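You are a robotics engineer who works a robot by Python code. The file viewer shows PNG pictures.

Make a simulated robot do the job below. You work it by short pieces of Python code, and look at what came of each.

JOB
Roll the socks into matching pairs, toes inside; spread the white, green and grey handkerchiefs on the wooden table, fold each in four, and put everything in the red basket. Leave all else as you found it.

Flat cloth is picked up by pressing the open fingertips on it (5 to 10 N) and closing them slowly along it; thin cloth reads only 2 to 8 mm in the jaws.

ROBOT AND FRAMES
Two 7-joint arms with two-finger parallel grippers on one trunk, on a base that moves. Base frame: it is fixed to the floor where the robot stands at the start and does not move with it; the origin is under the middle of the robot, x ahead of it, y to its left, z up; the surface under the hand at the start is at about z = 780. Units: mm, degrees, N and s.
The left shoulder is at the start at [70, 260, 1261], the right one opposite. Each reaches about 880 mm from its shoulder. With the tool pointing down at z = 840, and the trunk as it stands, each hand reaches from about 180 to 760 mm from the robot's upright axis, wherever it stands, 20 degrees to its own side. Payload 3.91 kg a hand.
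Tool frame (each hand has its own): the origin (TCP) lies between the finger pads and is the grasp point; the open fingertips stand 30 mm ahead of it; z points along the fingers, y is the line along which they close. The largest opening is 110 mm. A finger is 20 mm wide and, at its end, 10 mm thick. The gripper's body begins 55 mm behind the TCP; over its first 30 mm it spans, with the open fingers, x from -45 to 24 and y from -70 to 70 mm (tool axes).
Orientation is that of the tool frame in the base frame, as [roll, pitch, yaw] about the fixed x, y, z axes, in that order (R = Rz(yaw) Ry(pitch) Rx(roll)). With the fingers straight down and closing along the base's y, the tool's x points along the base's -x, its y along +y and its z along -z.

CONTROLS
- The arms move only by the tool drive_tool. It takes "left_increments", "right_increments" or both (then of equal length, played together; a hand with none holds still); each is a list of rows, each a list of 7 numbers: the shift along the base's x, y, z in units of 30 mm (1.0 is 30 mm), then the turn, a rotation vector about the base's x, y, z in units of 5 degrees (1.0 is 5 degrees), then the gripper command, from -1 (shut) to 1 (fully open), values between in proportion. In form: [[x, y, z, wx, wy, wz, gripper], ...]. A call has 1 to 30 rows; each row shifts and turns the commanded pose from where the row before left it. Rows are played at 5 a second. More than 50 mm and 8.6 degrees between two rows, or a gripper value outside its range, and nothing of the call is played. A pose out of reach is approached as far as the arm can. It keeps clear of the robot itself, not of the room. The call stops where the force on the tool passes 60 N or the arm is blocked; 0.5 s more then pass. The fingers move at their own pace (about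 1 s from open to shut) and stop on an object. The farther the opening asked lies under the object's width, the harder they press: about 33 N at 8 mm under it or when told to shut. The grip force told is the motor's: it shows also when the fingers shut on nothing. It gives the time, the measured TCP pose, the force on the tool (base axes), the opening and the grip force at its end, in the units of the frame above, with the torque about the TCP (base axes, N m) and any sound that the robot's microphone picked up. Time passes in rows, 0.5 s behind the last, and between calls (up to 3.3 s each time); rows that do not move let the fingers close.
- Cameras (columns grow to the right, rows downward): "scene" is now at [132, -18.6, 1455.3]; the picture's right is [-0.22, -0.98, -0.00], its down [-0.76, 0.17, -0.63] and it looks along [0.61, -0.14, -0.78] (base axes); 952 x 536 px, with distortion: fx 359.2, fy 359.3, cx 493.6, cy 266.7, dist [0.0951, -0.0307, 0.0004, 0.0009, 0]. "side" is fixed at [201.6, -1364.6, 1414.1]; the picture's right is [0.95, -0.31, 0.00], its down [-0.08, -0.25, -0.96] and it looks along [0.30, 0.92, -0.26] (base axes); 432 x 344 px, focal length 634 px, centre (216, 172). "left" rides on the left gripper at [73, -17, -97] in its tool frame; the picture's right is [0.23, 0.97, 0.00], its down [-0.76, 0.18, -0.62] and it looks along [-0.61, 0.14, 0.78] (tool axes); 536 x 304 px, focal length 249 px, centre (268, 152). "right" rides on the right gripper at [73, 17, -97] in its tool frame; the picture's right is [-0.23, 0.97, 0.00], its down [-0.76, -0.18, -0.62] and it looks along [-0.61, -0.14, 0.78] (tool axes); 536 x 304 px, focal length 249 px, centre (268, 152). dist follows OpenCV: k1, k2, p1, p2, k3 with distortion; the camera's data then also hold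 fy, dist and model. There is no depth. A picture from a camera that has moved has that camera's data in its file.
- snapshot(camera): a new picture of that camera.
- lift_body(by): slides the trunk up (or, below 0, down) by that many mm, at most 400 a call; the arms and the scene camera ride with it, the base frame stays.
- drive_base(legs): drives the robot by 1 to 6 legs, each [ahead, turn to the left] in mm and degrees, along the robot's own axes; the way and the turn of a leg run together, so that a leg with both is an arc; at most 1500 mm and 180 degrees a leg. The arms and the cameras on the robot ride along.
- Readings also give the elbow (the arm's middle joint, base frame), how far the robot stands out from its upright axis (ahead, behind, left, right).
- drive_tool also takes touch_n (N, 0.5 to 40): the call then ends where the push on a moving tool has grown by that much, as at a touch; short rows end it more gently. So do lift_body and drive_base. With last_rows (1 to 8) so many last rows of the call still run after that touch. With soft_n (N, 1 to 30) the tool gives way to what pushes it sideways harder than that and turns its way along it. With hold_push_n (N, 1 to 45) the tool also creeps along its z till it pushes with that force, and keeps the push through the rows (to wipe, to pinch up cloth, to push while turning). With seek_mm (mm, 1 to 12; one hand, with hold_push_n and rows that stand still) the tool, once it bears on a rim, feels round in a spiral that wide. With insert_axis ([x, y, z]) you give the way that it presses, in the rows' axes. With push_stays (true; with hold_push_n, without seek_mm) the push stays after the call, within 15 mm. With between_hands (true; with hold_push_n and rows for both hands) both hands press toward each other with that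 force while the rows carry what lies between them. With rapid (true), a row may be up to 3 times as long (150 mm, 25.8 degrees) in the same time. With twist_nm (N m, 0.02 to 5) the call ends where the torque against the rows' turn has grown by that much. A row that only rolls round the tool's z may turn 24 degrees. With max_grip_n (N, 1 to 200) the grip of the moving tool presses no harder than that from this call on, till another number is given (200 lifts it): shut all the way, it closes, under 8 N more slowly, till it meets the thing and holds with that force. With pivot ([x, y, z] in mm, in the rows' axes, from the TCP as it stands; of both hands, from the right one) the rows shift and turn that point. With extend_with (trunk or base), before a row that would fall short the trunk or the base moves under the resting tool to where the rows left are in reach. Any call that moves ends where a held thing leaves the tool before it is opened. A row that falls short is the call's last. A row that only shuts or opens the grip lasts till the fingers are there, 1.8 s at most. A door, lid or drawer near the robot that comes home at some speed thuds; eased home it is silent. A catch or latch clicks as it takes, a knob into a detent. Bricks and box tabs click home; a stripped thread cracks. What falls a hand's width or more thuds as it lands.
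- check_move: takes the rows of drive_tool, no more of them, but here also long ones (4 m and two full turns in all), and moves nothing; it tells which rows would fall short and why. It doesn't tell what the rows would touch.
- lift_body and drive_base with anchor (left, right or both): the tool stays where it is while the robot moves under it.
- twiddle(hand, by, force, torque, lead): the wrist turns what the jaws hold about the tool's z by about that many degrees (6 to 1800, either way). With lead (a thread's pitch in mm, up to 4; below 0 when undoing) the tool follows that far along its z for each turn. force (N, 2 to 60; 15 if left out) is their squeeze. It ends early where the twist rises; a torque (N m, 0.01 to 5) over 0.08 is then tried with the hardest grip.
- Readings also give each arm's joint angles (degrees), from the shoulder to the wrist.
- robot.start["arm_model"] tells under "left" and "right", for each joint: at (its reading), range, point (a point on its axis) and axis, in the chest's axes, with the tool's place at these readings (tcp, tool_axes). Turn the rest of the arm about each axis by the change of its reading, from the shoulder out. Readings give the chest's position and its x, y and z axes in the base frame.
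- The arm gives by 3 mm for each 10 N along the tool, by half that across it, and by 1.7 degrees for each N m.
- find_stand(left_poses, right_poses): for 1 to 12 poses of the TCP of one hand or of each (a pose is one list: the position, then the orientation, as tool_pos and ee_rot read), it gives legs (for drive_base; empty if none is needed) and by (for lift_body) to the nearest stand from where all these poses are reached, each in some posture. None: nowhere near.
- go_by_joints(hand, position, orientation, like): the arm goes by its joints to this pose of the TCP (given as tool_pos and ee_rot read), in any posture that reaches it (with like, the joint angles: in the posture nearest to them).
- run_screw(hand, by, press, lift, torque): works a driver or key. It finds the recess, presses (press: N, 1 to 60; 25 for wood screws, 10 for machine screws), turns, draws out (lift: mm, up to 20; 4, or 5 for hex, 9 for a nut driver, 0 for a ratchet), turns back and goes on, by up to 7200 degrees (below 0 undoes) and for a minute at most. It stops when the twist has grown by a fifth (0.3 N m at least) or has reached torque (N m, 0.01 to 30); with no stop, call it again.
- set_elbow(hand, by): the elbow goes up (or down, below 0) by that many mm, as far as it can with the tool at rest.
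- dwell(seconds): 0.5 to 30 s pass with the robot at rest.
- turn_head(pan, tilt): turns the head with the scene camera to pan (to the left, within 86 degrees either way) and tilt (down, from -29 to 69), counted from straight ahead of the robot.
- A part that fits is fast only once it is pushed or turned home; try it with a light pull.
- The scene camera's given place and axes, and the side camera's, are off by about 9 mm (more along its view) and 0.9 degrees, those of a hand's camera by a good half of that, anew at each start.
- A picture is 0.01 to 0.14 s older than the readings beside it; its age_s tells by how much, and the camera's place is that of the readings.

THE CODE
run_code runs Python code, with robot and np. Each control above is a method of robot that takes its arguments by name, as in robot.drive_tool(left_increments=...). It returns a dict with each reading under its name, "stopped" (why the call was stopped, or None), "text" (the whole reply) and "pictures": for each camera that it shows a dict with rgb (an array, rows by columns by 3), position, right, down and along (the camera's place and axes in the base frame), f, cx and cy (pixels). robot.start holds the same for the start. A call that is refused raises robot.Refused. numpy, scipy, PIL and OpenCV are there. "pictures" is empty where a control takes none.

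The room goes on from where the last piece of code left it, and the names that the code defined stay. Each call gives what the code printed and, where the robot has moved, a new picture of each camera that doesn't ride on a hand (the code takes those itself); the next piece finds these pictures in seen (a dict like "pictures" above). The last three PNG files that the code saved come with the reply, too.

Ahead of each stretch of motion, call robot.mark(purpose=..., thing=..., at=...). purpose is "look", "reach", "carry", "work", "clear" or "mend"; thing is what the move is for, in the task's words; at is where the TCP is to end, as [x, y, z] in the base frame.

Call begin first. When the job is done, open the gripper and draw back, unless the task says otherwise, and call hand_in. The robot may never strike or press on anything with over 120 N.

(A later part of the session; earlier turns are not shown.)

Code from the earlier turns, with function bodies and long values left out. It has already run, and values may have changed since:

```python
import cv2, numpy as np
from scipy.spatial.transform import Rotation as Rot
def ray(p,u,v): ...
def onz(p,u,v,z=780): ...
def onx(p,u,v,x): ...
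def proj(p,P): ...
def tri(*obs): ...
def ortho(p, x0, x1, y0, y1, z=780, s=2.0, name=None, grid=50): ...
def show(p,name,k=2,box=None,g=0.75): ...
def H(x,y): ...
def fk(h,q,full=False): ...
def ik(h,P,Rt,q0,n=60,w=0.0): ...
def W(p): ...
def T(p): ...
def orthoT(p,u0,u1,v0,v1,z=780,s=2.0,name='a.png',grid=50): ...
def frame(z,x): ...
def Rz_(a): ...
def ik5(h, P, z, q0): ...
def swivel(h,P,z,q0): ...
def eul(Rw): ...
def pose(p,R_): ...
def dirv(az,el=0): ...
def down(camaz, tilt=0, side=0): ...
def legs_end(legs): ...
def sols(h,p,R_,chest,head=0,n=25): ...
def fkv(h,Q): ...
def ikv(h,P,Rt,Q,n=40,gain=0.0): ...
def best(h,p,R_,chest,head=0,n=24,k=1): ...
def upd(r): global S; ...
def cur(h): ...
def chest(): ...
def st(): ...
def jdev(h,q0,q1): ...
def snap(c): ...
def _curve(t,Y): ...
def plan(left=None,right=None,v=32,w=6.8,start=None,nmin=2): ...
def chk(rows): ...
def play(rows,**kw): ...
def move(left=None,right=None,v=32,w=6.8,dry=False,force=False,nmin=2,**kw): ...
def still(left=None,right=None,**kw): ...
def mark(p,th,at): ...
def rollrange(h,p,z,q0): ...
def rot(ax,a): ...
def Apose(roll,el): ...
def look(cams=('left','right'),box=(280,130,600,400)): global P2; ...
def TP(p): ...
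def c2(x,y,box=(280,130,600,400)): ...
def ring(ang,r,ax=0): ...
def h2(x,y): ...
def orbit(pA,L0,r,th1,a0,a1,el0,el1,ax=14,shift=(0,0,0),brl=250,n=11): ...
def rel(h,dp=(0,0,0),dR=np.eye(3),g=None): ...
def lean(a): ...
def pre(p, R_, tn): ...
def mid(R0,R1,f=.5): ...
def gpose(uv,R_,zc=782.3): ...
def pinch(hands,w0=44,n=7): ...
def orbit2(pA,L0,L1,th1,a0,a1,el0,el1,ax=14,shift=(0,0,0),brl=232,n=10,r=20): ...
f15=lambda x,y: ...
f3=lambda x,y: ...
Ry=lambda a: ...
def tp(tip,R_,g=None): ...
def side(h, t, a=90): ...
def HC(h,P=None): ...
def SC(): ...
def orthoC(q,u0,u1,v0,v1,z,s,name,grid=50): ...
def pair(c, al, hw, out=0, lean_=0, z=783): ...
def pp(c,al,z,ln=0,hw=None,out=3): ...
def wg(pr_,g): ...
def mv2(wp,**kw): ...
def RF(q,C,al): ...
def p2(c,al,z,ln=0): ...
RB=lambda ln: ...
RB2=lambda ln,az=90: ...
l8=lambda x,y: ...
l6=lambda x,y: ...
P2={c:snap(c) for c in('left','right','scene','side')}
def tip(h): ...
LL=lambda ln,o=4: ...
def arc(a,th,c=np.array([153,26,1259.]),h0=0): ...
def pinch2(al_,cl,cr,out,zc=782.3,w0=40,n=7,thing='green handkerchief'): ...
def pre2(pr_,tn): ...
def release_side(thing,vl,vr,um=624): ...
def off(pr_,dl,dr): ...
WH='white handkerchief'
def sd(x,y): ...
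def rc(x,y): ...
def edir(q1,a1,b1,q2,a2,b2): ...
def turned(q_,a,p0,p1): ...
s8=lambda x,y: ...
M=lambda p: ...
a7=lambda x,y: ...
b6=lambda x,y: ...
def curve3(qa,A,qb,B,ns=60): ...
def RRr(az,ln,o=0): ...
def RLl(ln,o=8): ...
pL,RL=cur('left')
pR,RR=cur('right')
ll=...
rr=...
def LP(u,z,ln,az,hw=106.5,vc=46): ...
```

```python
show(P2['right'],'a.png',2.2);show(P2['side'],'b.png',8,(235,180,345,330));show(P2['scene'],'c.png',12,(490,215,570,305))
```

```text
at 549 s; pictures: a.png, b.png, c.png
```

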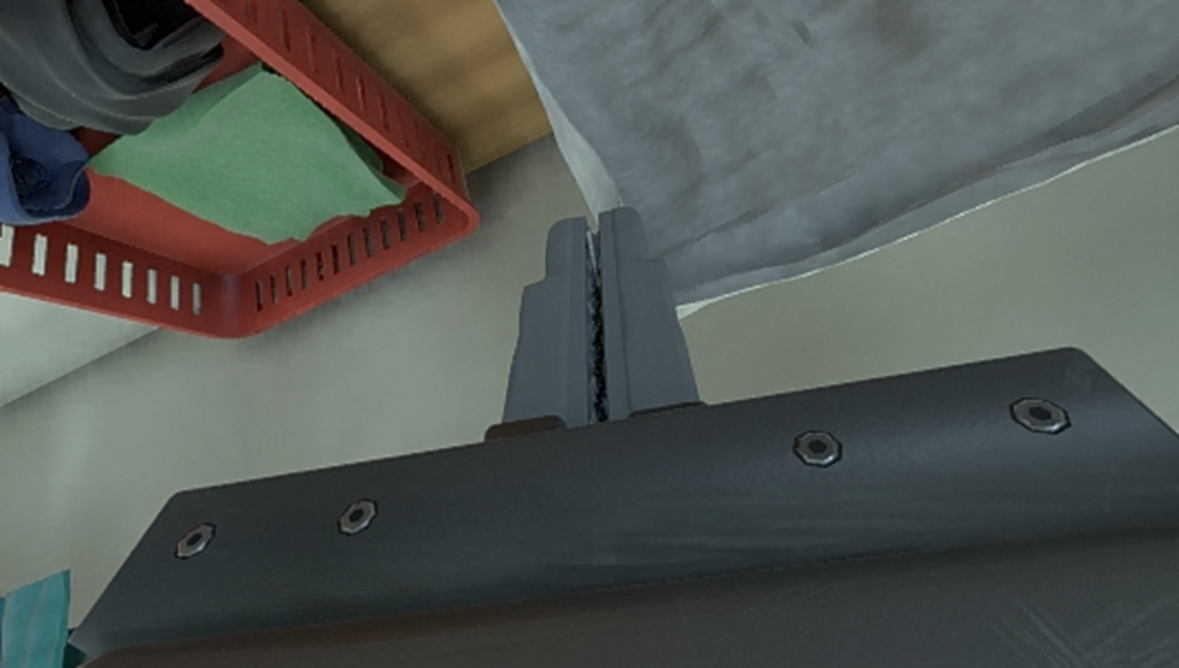

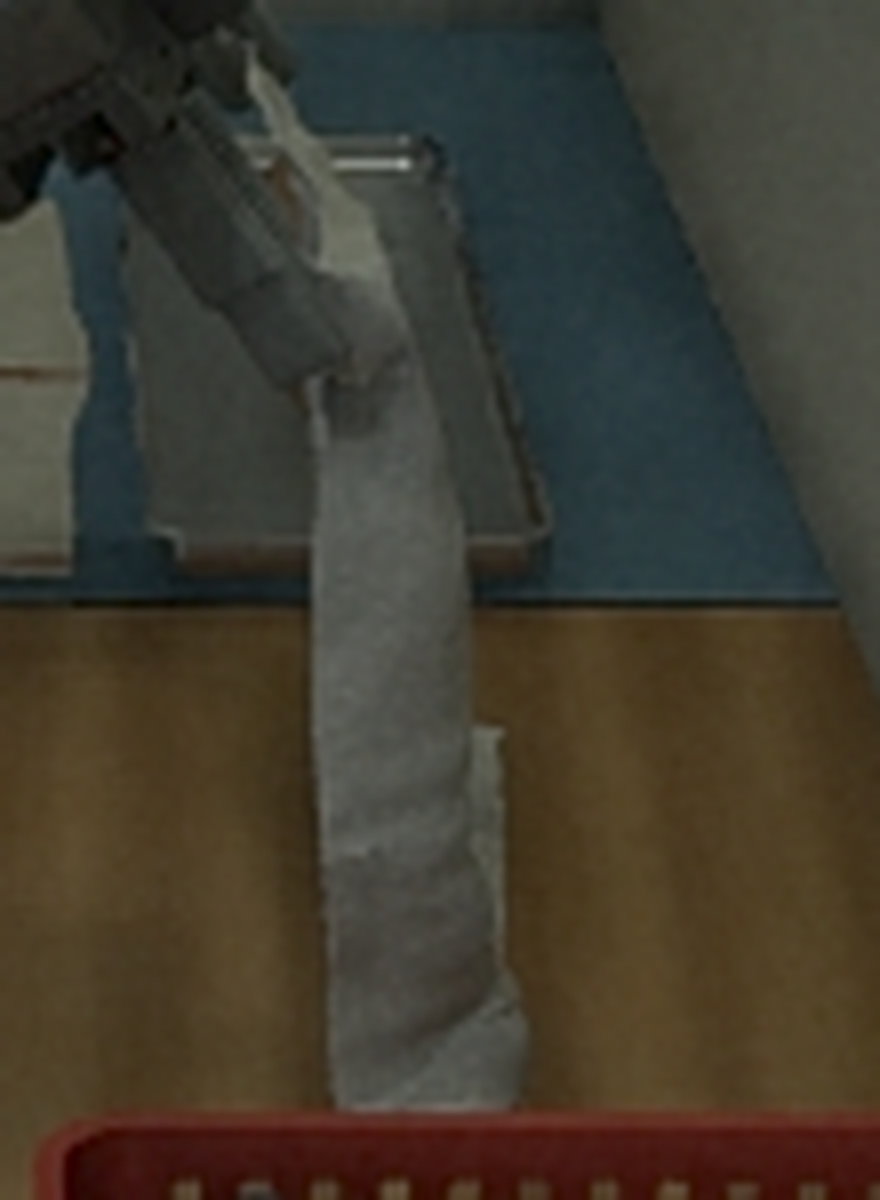

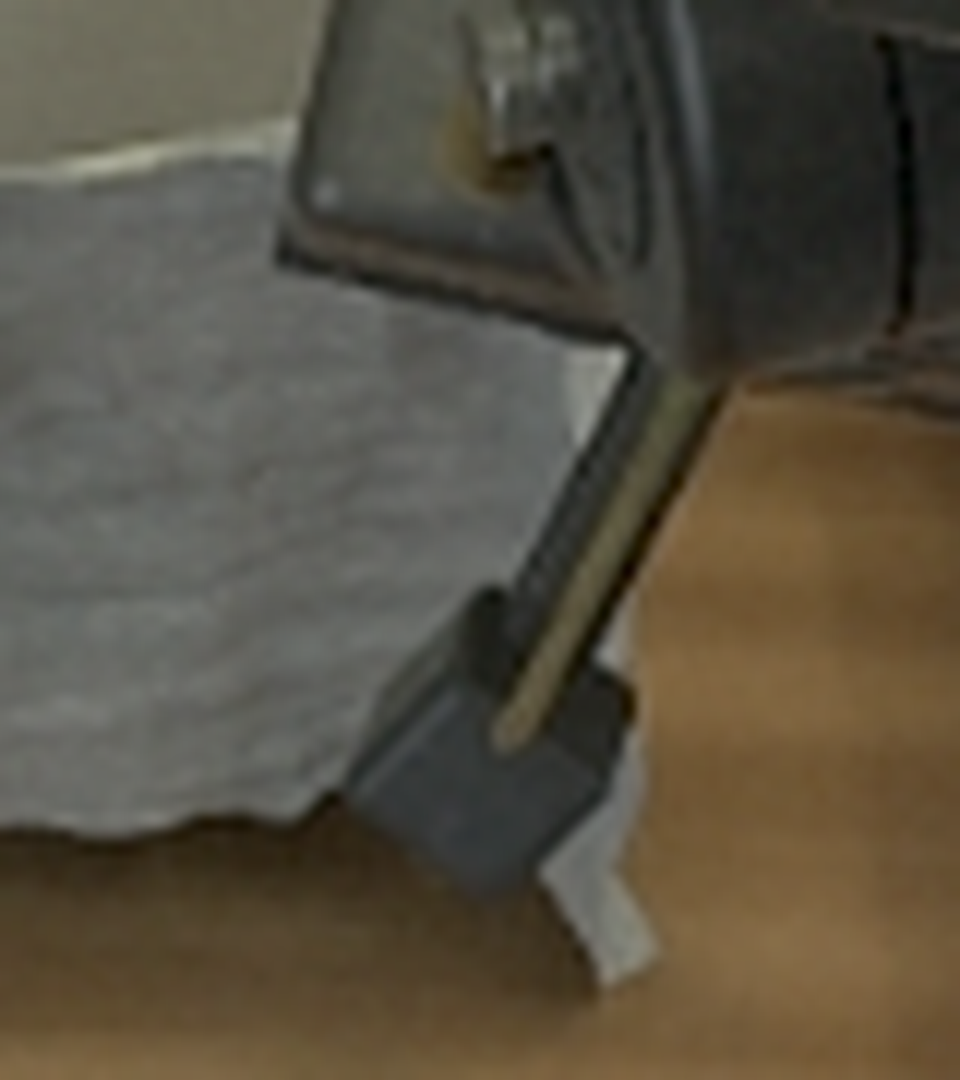

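```python
def LP(u,z,ln,az,hw=106.5,vc=46,o=0):return tp((u,vc+hw,z),RLl(ln),0),tp((u,vc-hw,z),RRr(az,ln,o),0)
wp1=[LP(722,968,33,176,107,58,-2),LP(695,942,30,184,107.5,74,-4),LP(660,910,26,190,108,88,-6)]
wp2=[LP(610,862,20,196,108.5,102,-8),LP(566,823,14,200,109,110,-8),LP(536,801,10,204,109,112,-8)]
mv2(wp1+wp2,v=15,dry=True)
mark('work',WH,wp1[-1][0][0])
mv2(wp1,v=13);st();look(('right','side'),box=(400,200,600,380));show(P2['side'],'b.png',7,(195,200,345,335))
```

```text
rows 19 every row is in reach
  > left joints allow a turn about the tool's z of: [260.0, -90.0]
  > right joints allow a turn about the tool's z of: [340.0, -10.0]
t 552.0 stopped None chest [ 153.   26. 1258.] 0.1
  left [646.7 199.9 936.4] z [ 0.43 -0.14 -0.89] x [ 0.06  0.99 -0.13] F [-0.4 -0.1 -0.1] open 1.9 grip 33.1 q [93, 31, -113, 124, -60, -35, 84] elb [ 560.  459. 1262.]
  right [647.  -17.4 936.8] z [ 0.43 -0.1  -0.9 ] x [-0.89 -0.17 -0.41] F [-0.1 -0.5  0.3] open 1.9 grip 32.9 q [106, -9, -129, 109, -63, -18, -163] elb [ 584. -150. 1339.]
at 552 s; pictures: scene, side, a.png, c.png, b.png
```

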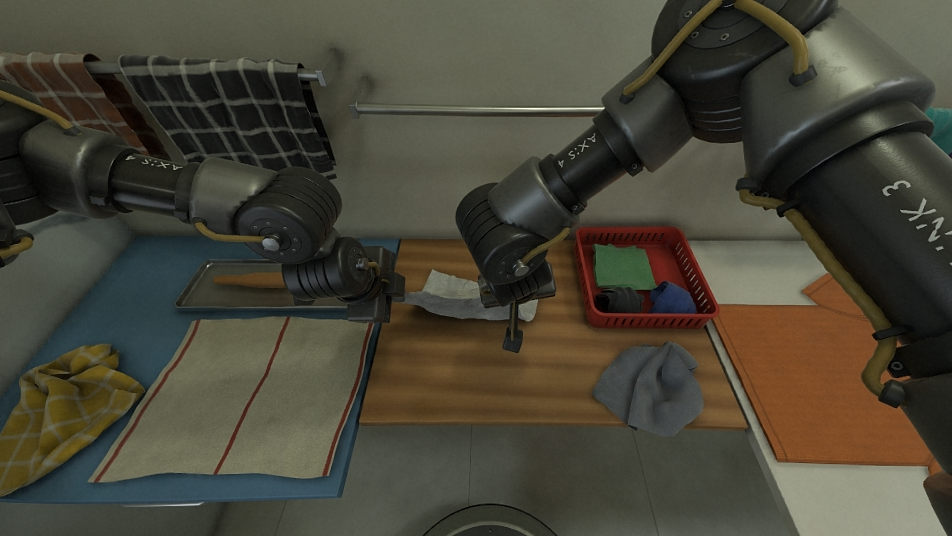

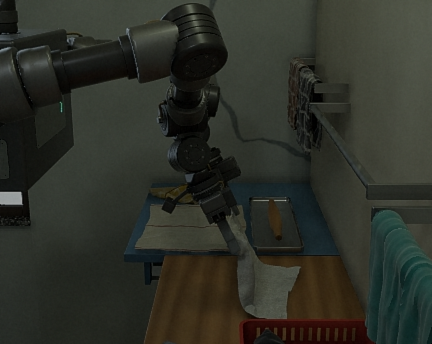

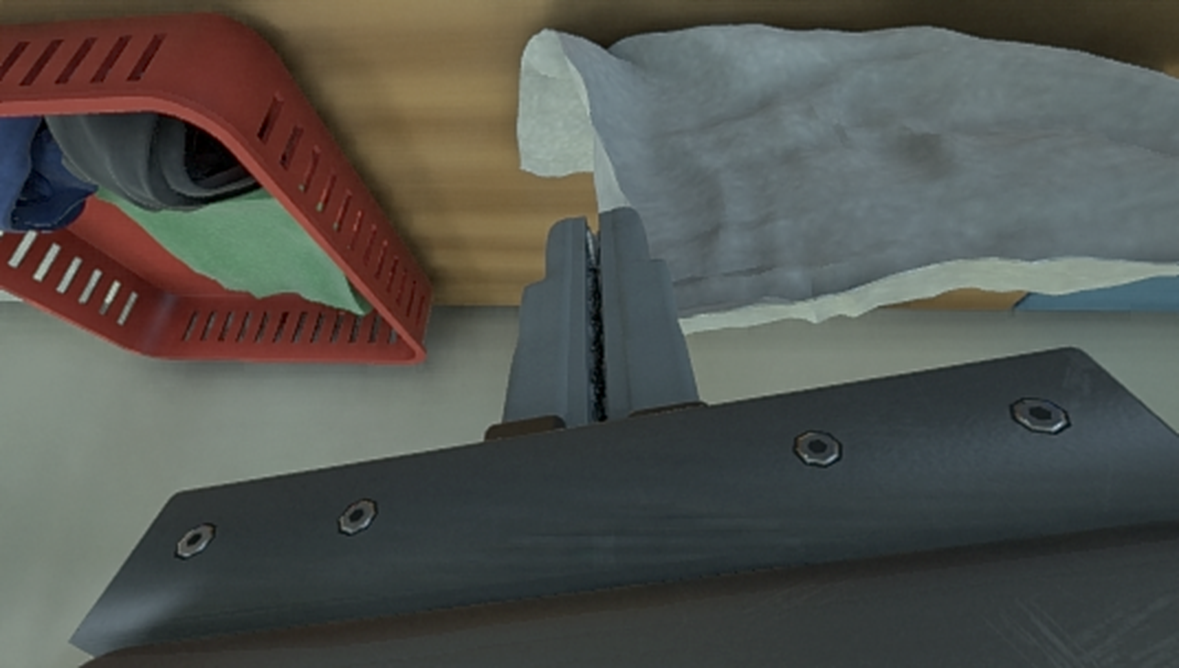

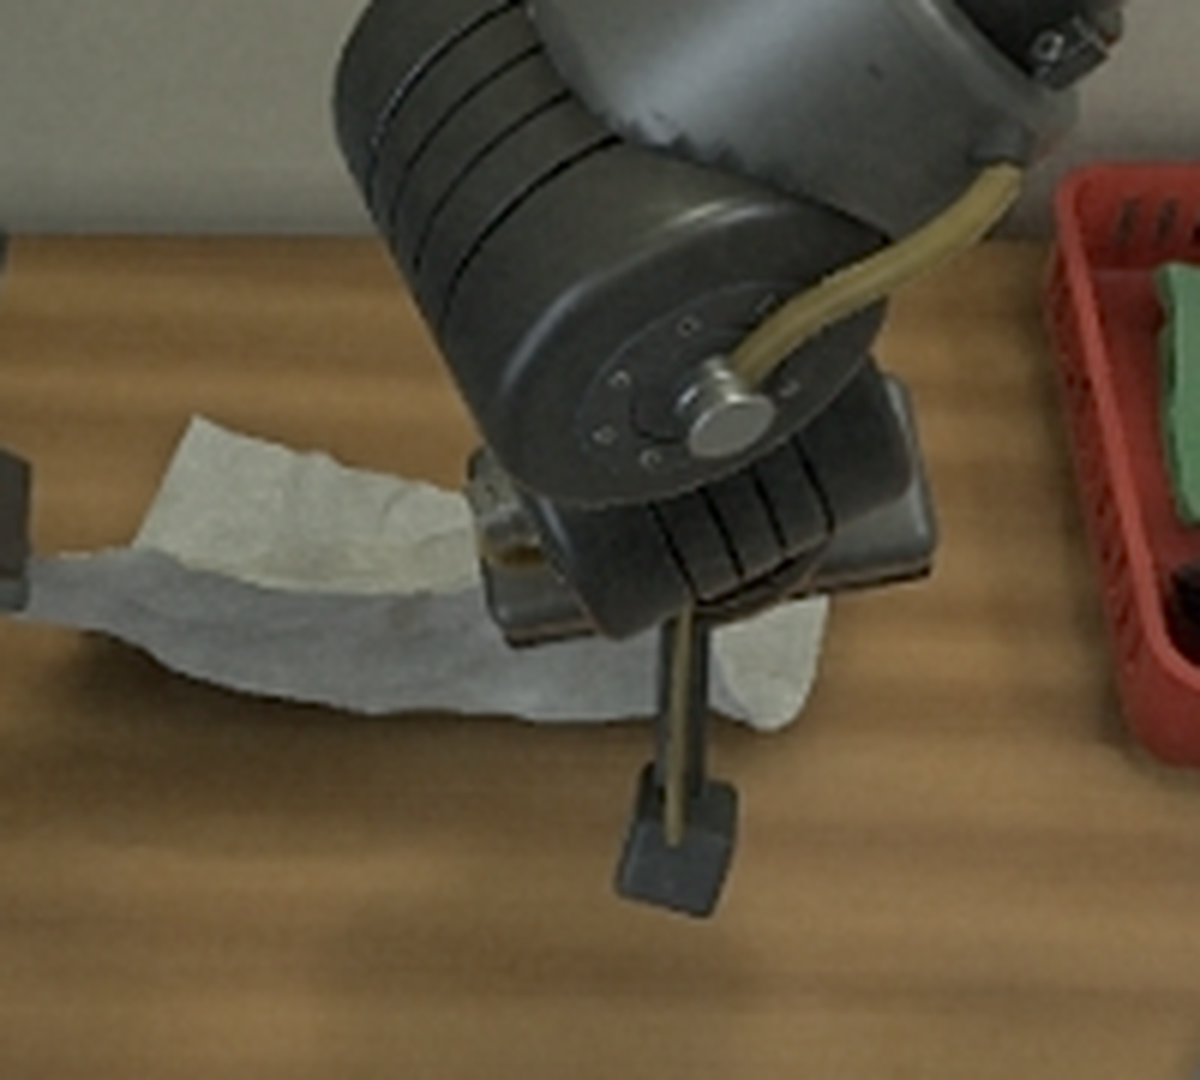

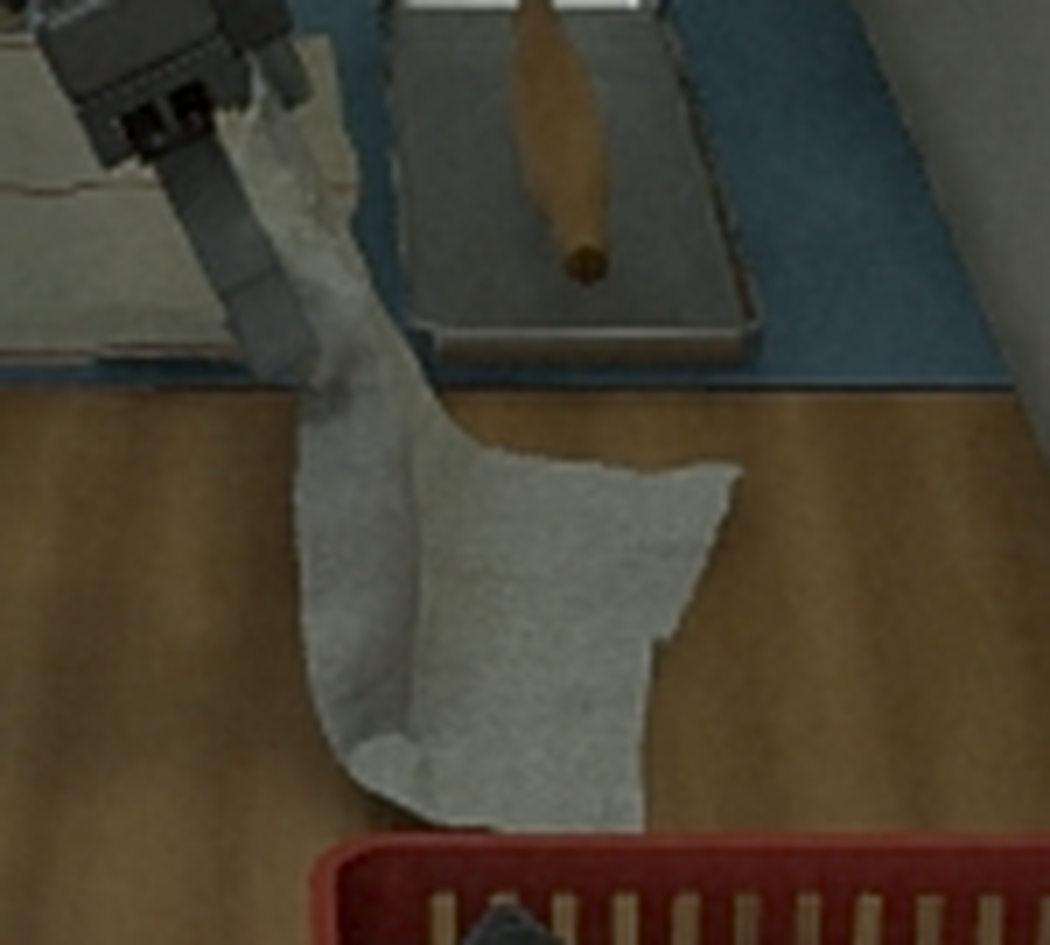

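```python
show(P2['right'],'a.png',11,(215,0,315,100));show(P2['side'],'b.png',16,(255,255,315,325));show(P2['left'],'c.png',2.2)
qs=TP(P2['side'])
for p in[(742,468),(675,638),(652,645),(640,760),(642,828)]:print(onz(qs,195+(p[0]+.5)/7-.5+.4,200+(p[1]+.5)/7-.5+3.4,783).round())
print(onz(HC('right'),*h2(521,168),783).round(),onz(HC('right'),*h2(590,172),783).round(),onz(SC(),*c2(197,415,(400,200,600,380)),783).round(),onz(SC(),*c2(465,492,(400,200,600,380)),783).round())
```

```text
[817. 198. 783.]
[783.  67. 783.]
[775.  62. 783.]
[766. -14. 783.]
[763. -55. 783.]
[770. -83. 783.] [774. -44. 783.] [825. 169. 783.] [787.  62. 783.]
at 552 s; pictures: a.png, b.png, c.png
```

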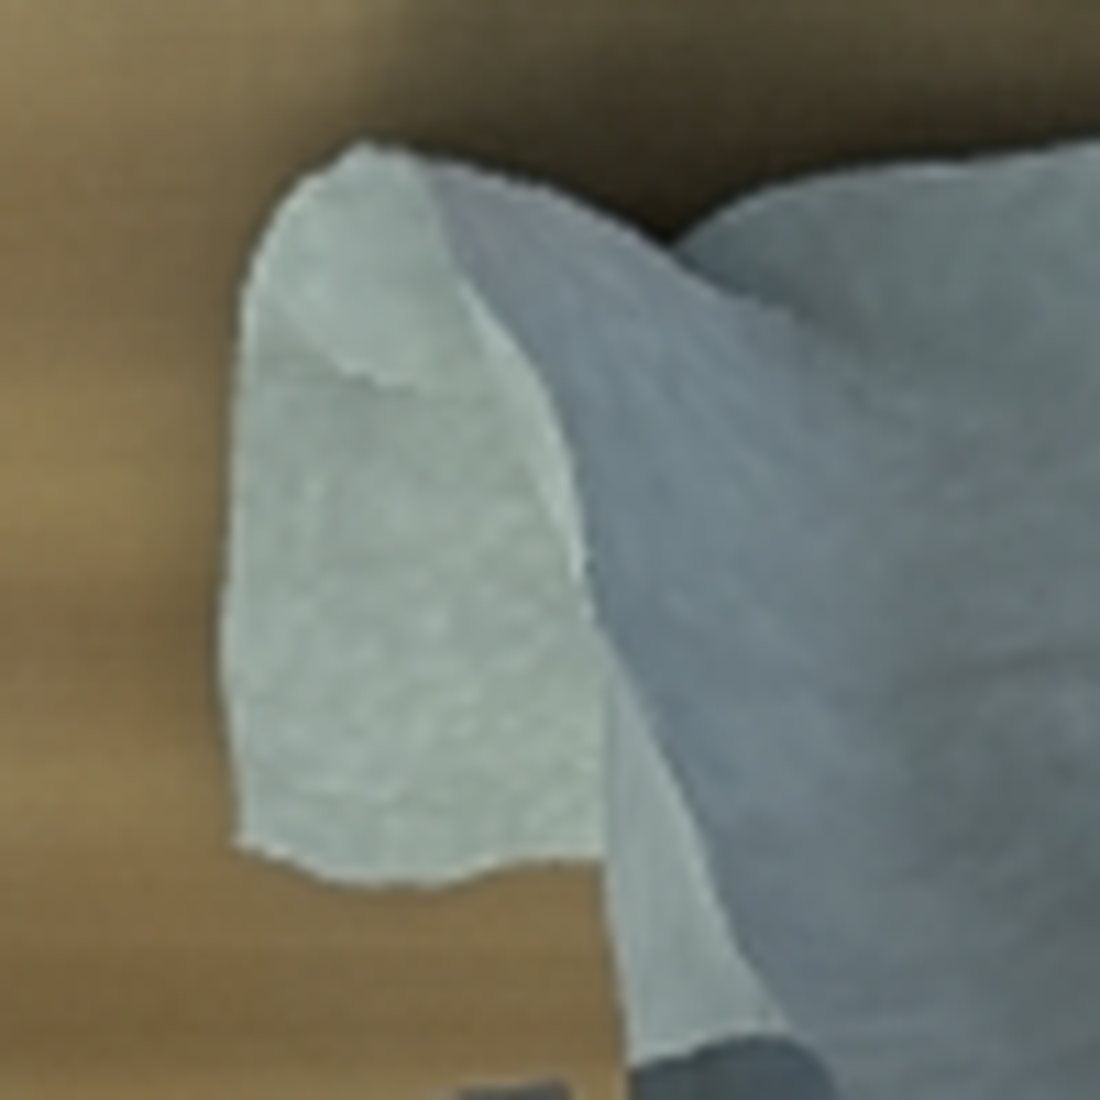

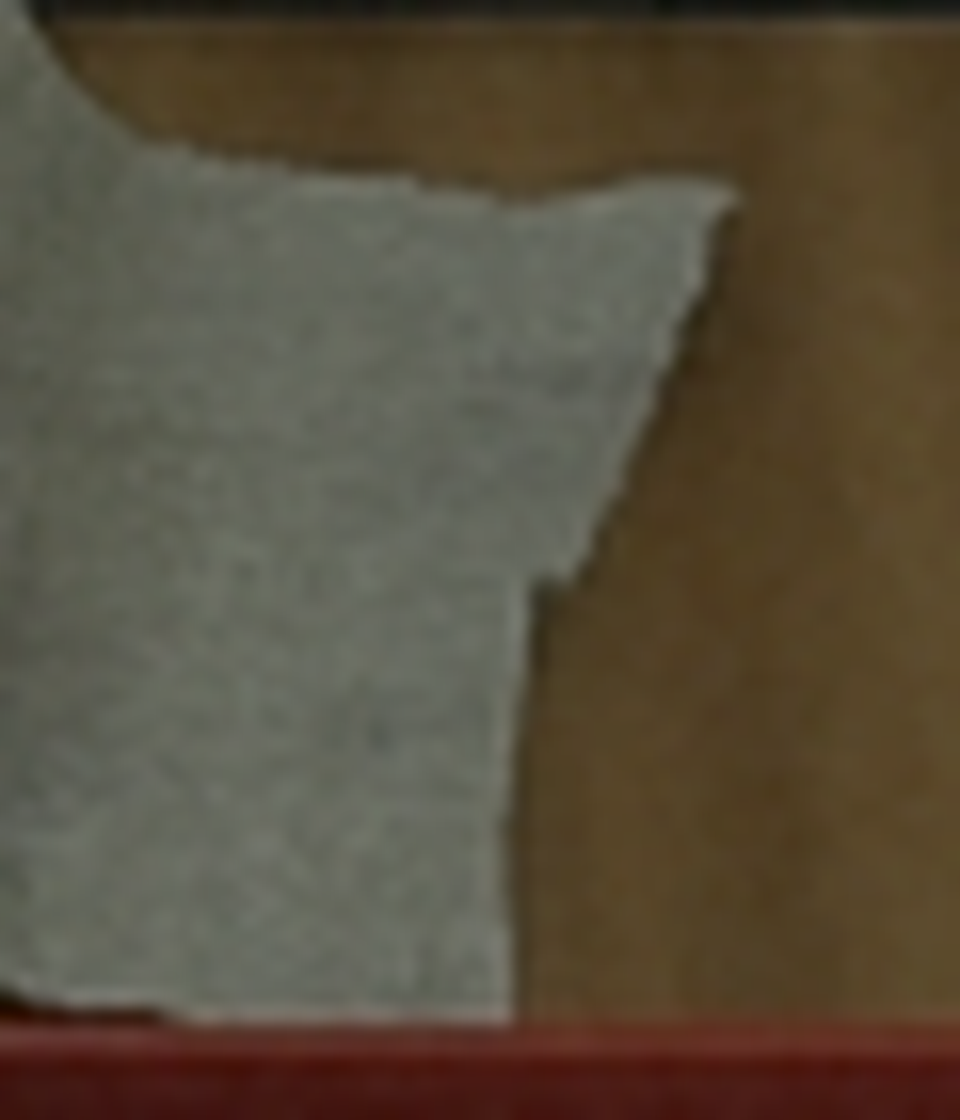

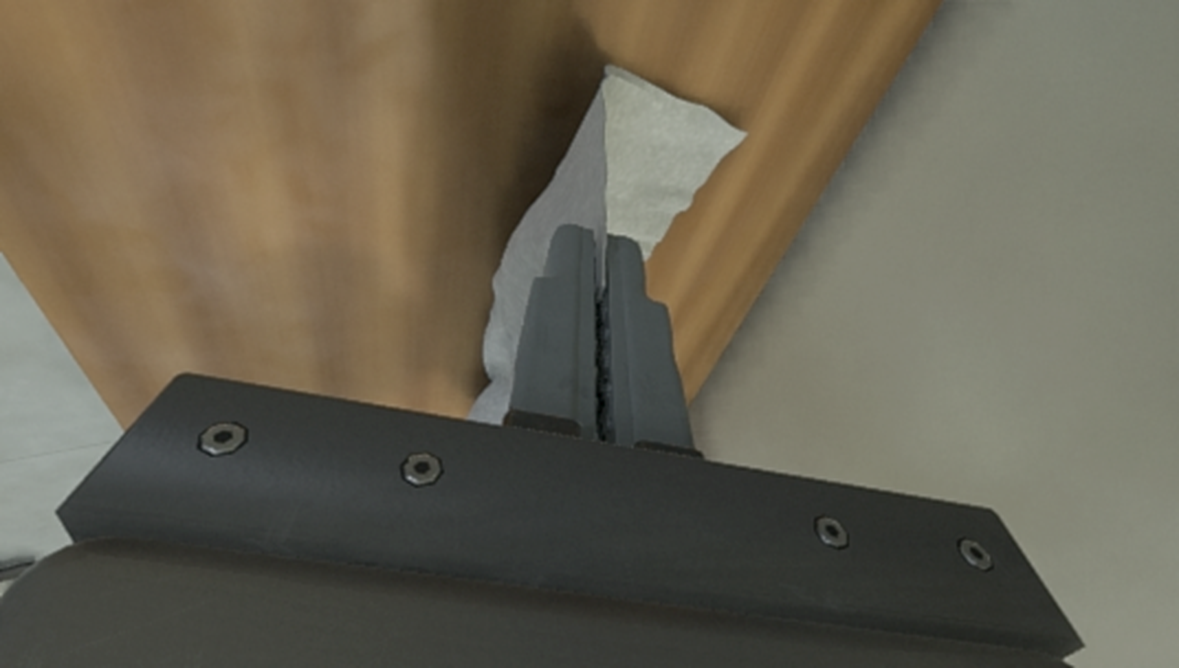

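```python
def LP2(l,r,z,ln,az,o):return tp((l[0],l[1],z),Rz_(-6)@RLl(ln),0),tp((r[0],r[1],z),RRr(az,ln,o),0)
wp2=[LP2((622,204),(603,-12),864,20,195,-7),LP2((584,211),(552,-4),824,15,200,-7),LP2((560,215),(521,0),799,12,204,-6)]
mark('work',WH,wp2[-1][0][0])
mv2(wp2,v=14);st();look(('right','left'),box=(380,230,600,440))
```

```text
> left joints allow a turn about the tool's z of: [240.0, -100.0]
  > right joints allow a turn about the tool's z of: [340.0, 0.0]
t 555.0 stopped None chest [ 153.   26. 1258.] 0.1
  left [554.2 220.2 828.6] z [ 0.19 -0.16 -0.97] x [ 0.13  0.98 -0.13] F [0.  0.  0.1] open 1.9 grip 32.8 q [79, 35, -118, 122, -53, -35, 71] elb [ 539.  480. 1183.]
  right [515.4   2.9 827.9] z [ 0.2  -0.11 -0.97] x [-0.9  -0.41 -0.14] F [ 0.  -0.1  0.2] open 1.9 grip 32.8 q [87, -14, -127, 109, -68, -21, -170] elb [ 583. -119. 1220.]
at 555 s; pictures: scene, side, a.png, b.png, c.png
```

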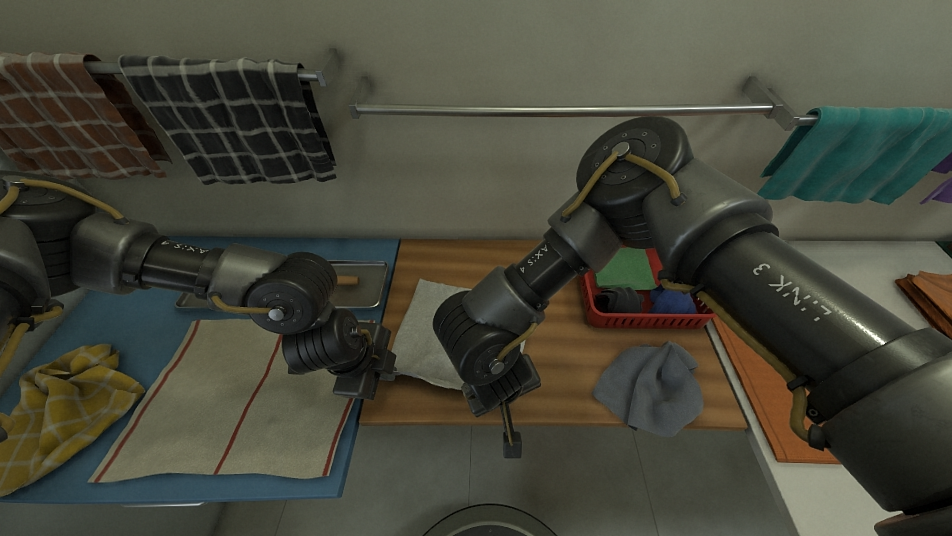

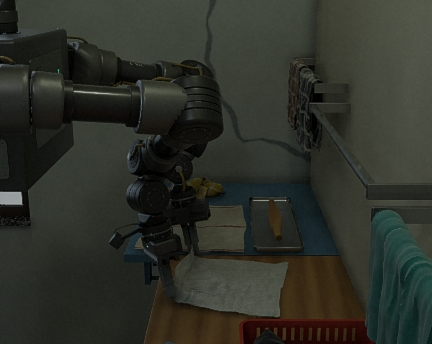

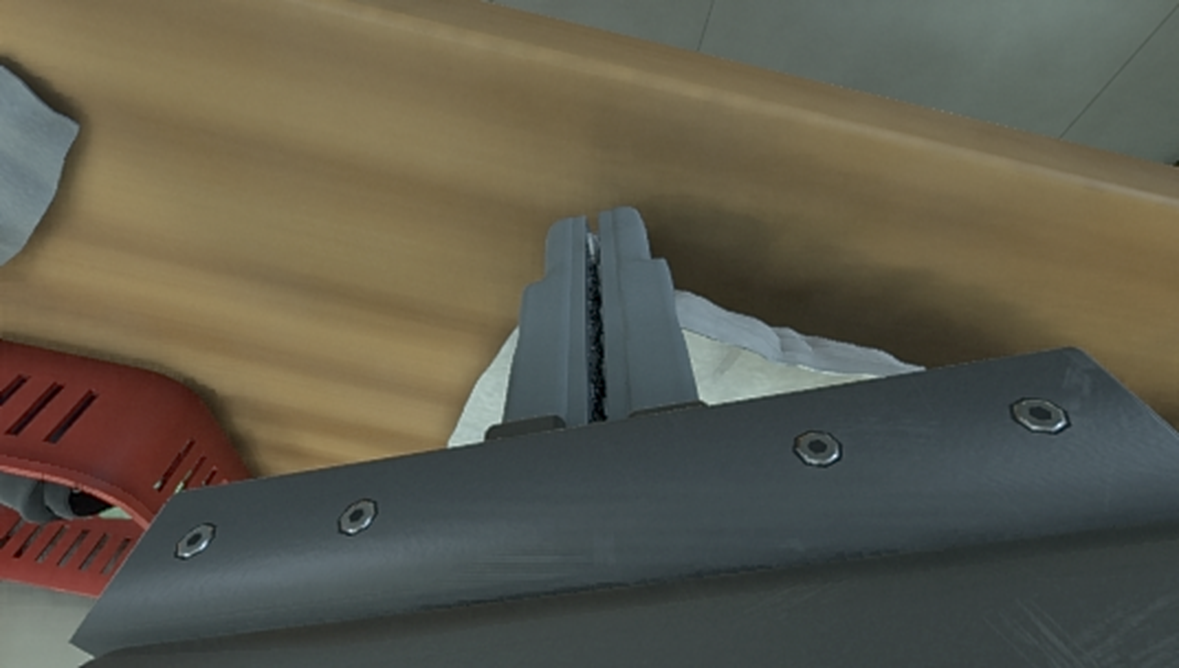

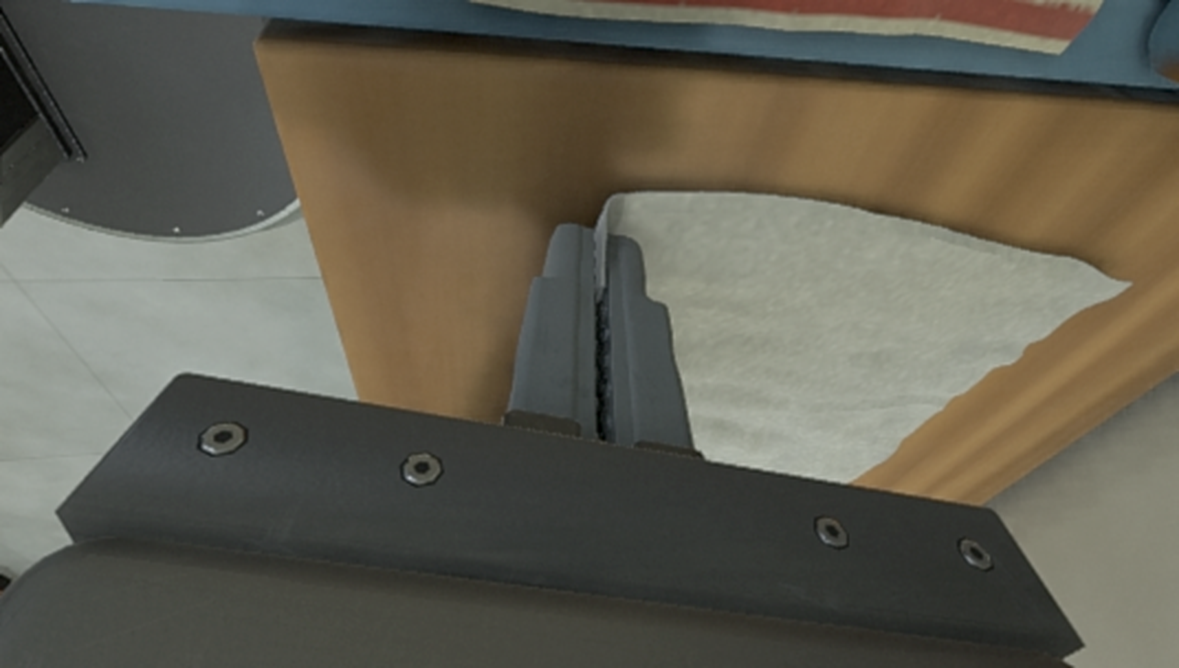

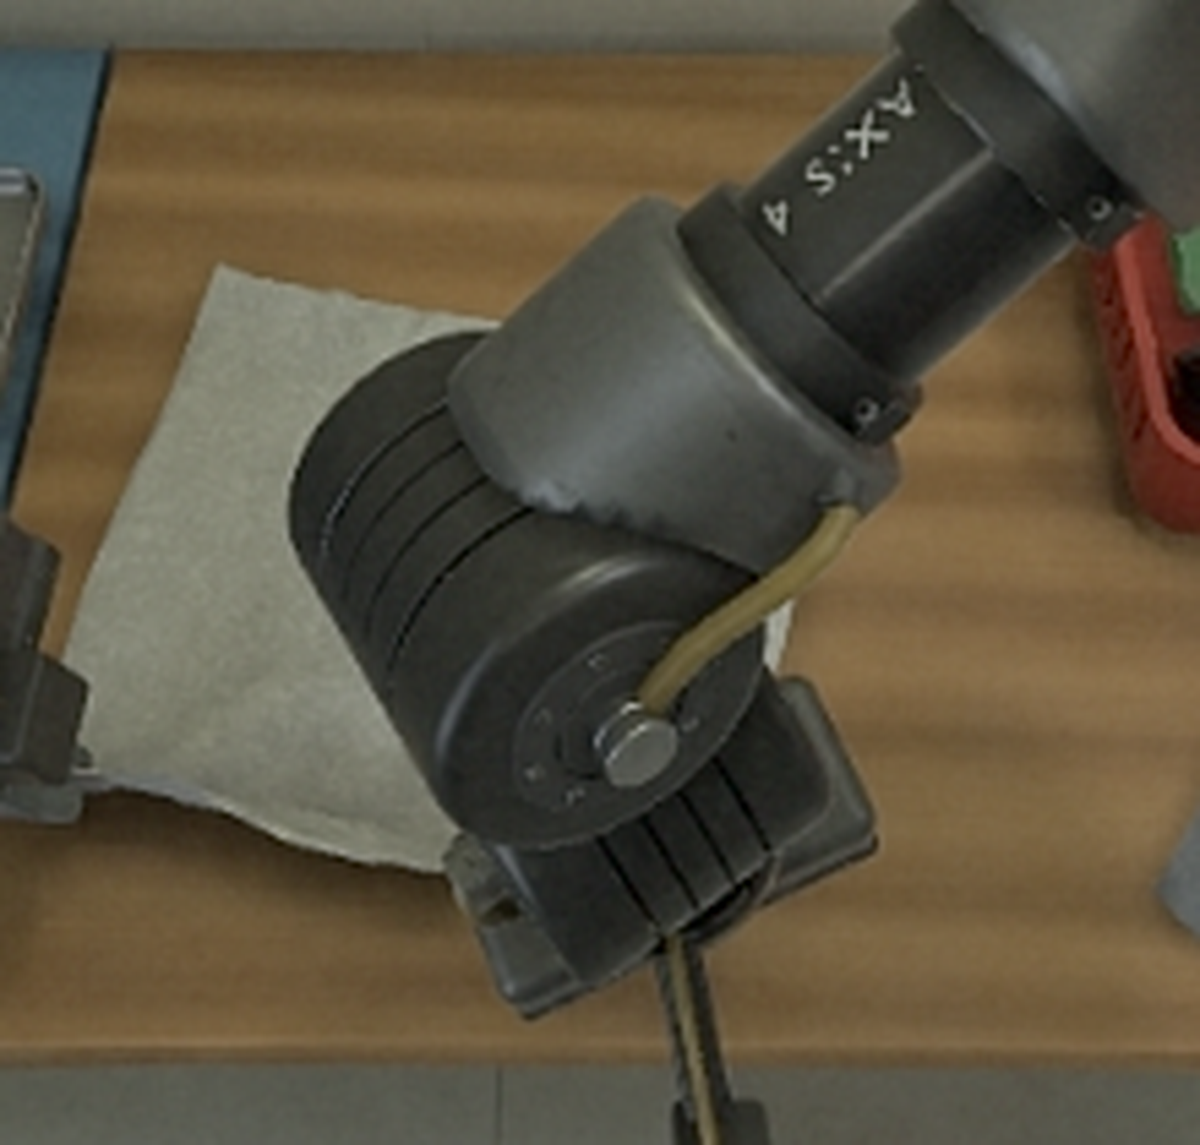

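```python
tl,RL=tip('left'),cur('left')[1];tr_,RR=tip('right'),cur('right')[1]
mark('clear',WH,tl+[-28,6,45])
move(left=[tp(tl+[-4,1,-2],RL,12),tp(tl+[-14,3,-3],RL,26),tp(tl+[-32,6,8],RL,32)],right=[tp(tr_+[-2,0,-2],RR,14),tp(tr_+[-10,0,-3],RR,30),tp(tr_+[-28,0,8],RR,38)],v=8)
AL0=-10
A=Rz_(AL0)@down(90,3);B=Rz_(AL0)@down(-90,3)
ll=[tp(tl+[-30,4,45],mid(RL,A,.2),36),tp((570,212,868),mid(RL,A,.5),40),tp((625,203,868),mid(RL,A,.8),40),tp((672,196,858),A,40)]
rr=[tp(tr_+[-24,-6,48],RRr(185,10,-3),40),tp((530,-25,875),RRr(90,6),40),tp((585,-35,872),RRr(-10,2),40),tp((632,-34,858),B,40)]
mark('reach',WH,ll[-1][0])
move(left=ll,right=rr,v=26,w=8.2,dry=True)
```

```text
> left joints allow a turn about the tool's z of: [250.0, -90.0]
  > right joints allow a turn about the tool's z of: [330.0, -10.0]
rows 45 every row is in reach
at 556 s; pictures: scene, side
```

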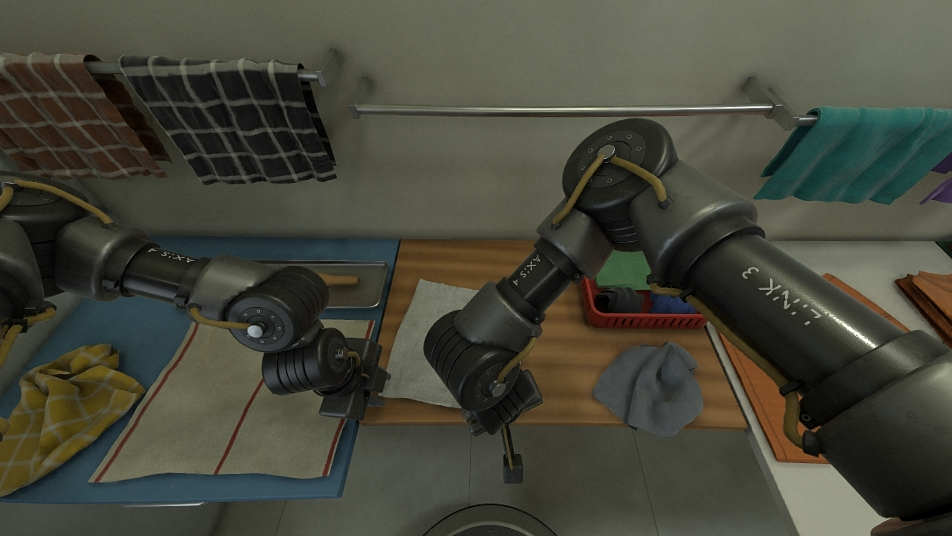

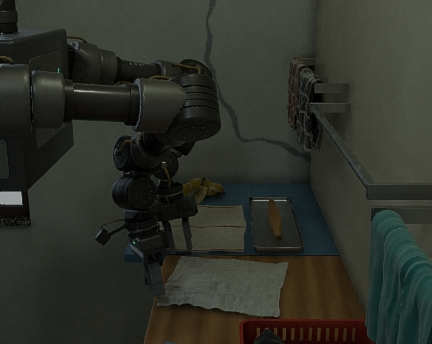

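```python
rows,_=move(left=ll,right=rr,v=26,w=16,dry=True)
print({k:(np.linalg.norm(v[:,:3],axis=1).max()*30,np.linalg.norm(v[:,3:6],axis=1).max()*5) for k,v in rows.items()})
play(rows,rapid=True);st();look(box=(380,230,600,440))
orthoC(HC('left'),480,840,-110,260,783,2.8,'a.png',25);orthoC(HC('right'),480,840,-110,260,783,2.8,'b.png',25);orthoC(SC(),480,840,-110,260,783,2.8,'c.png',25)
```

```text
rows 46 every row is in reach
{'left_increments': (np.float64(12.632410029285262), np.float64(0.8320832993729586)), 'right_increments': (np.float64(13.515179191232242), np.float64(8.303509296254827))}
  > left joints allow a turn about the tool's z of: [240.0, -110.0]
  > right joints allow a turn about the tool's z of: [80.0, -280.0]
t 566.5 stopped None chest [ 153.   26. 1259.] 0.1
  left [672.5 196.4 888.4] z [-0.02 -0.05 -1.  ] x [ 0.17  0.98 -0.05] F [-0.3  0.2  0.3] open 40.9 grip 0.1 q [91, 22, -116, 95, -62, 1, 62] elb [ 584.  401. 1255.]
  right [631.9 -36.3 887.9] z [ 0.01  0.06 -1.  ] x [-0.17 -0.98 -0.06] F [ 0.3 -0.8  0. ] open 40.6 grip 0.1 q [85, 11, -105, 97, -72, -7, 95] elb [ 598. -274. 1218.]
at 566 s; pictures: scene, side, a.png, b.png, c.png
```

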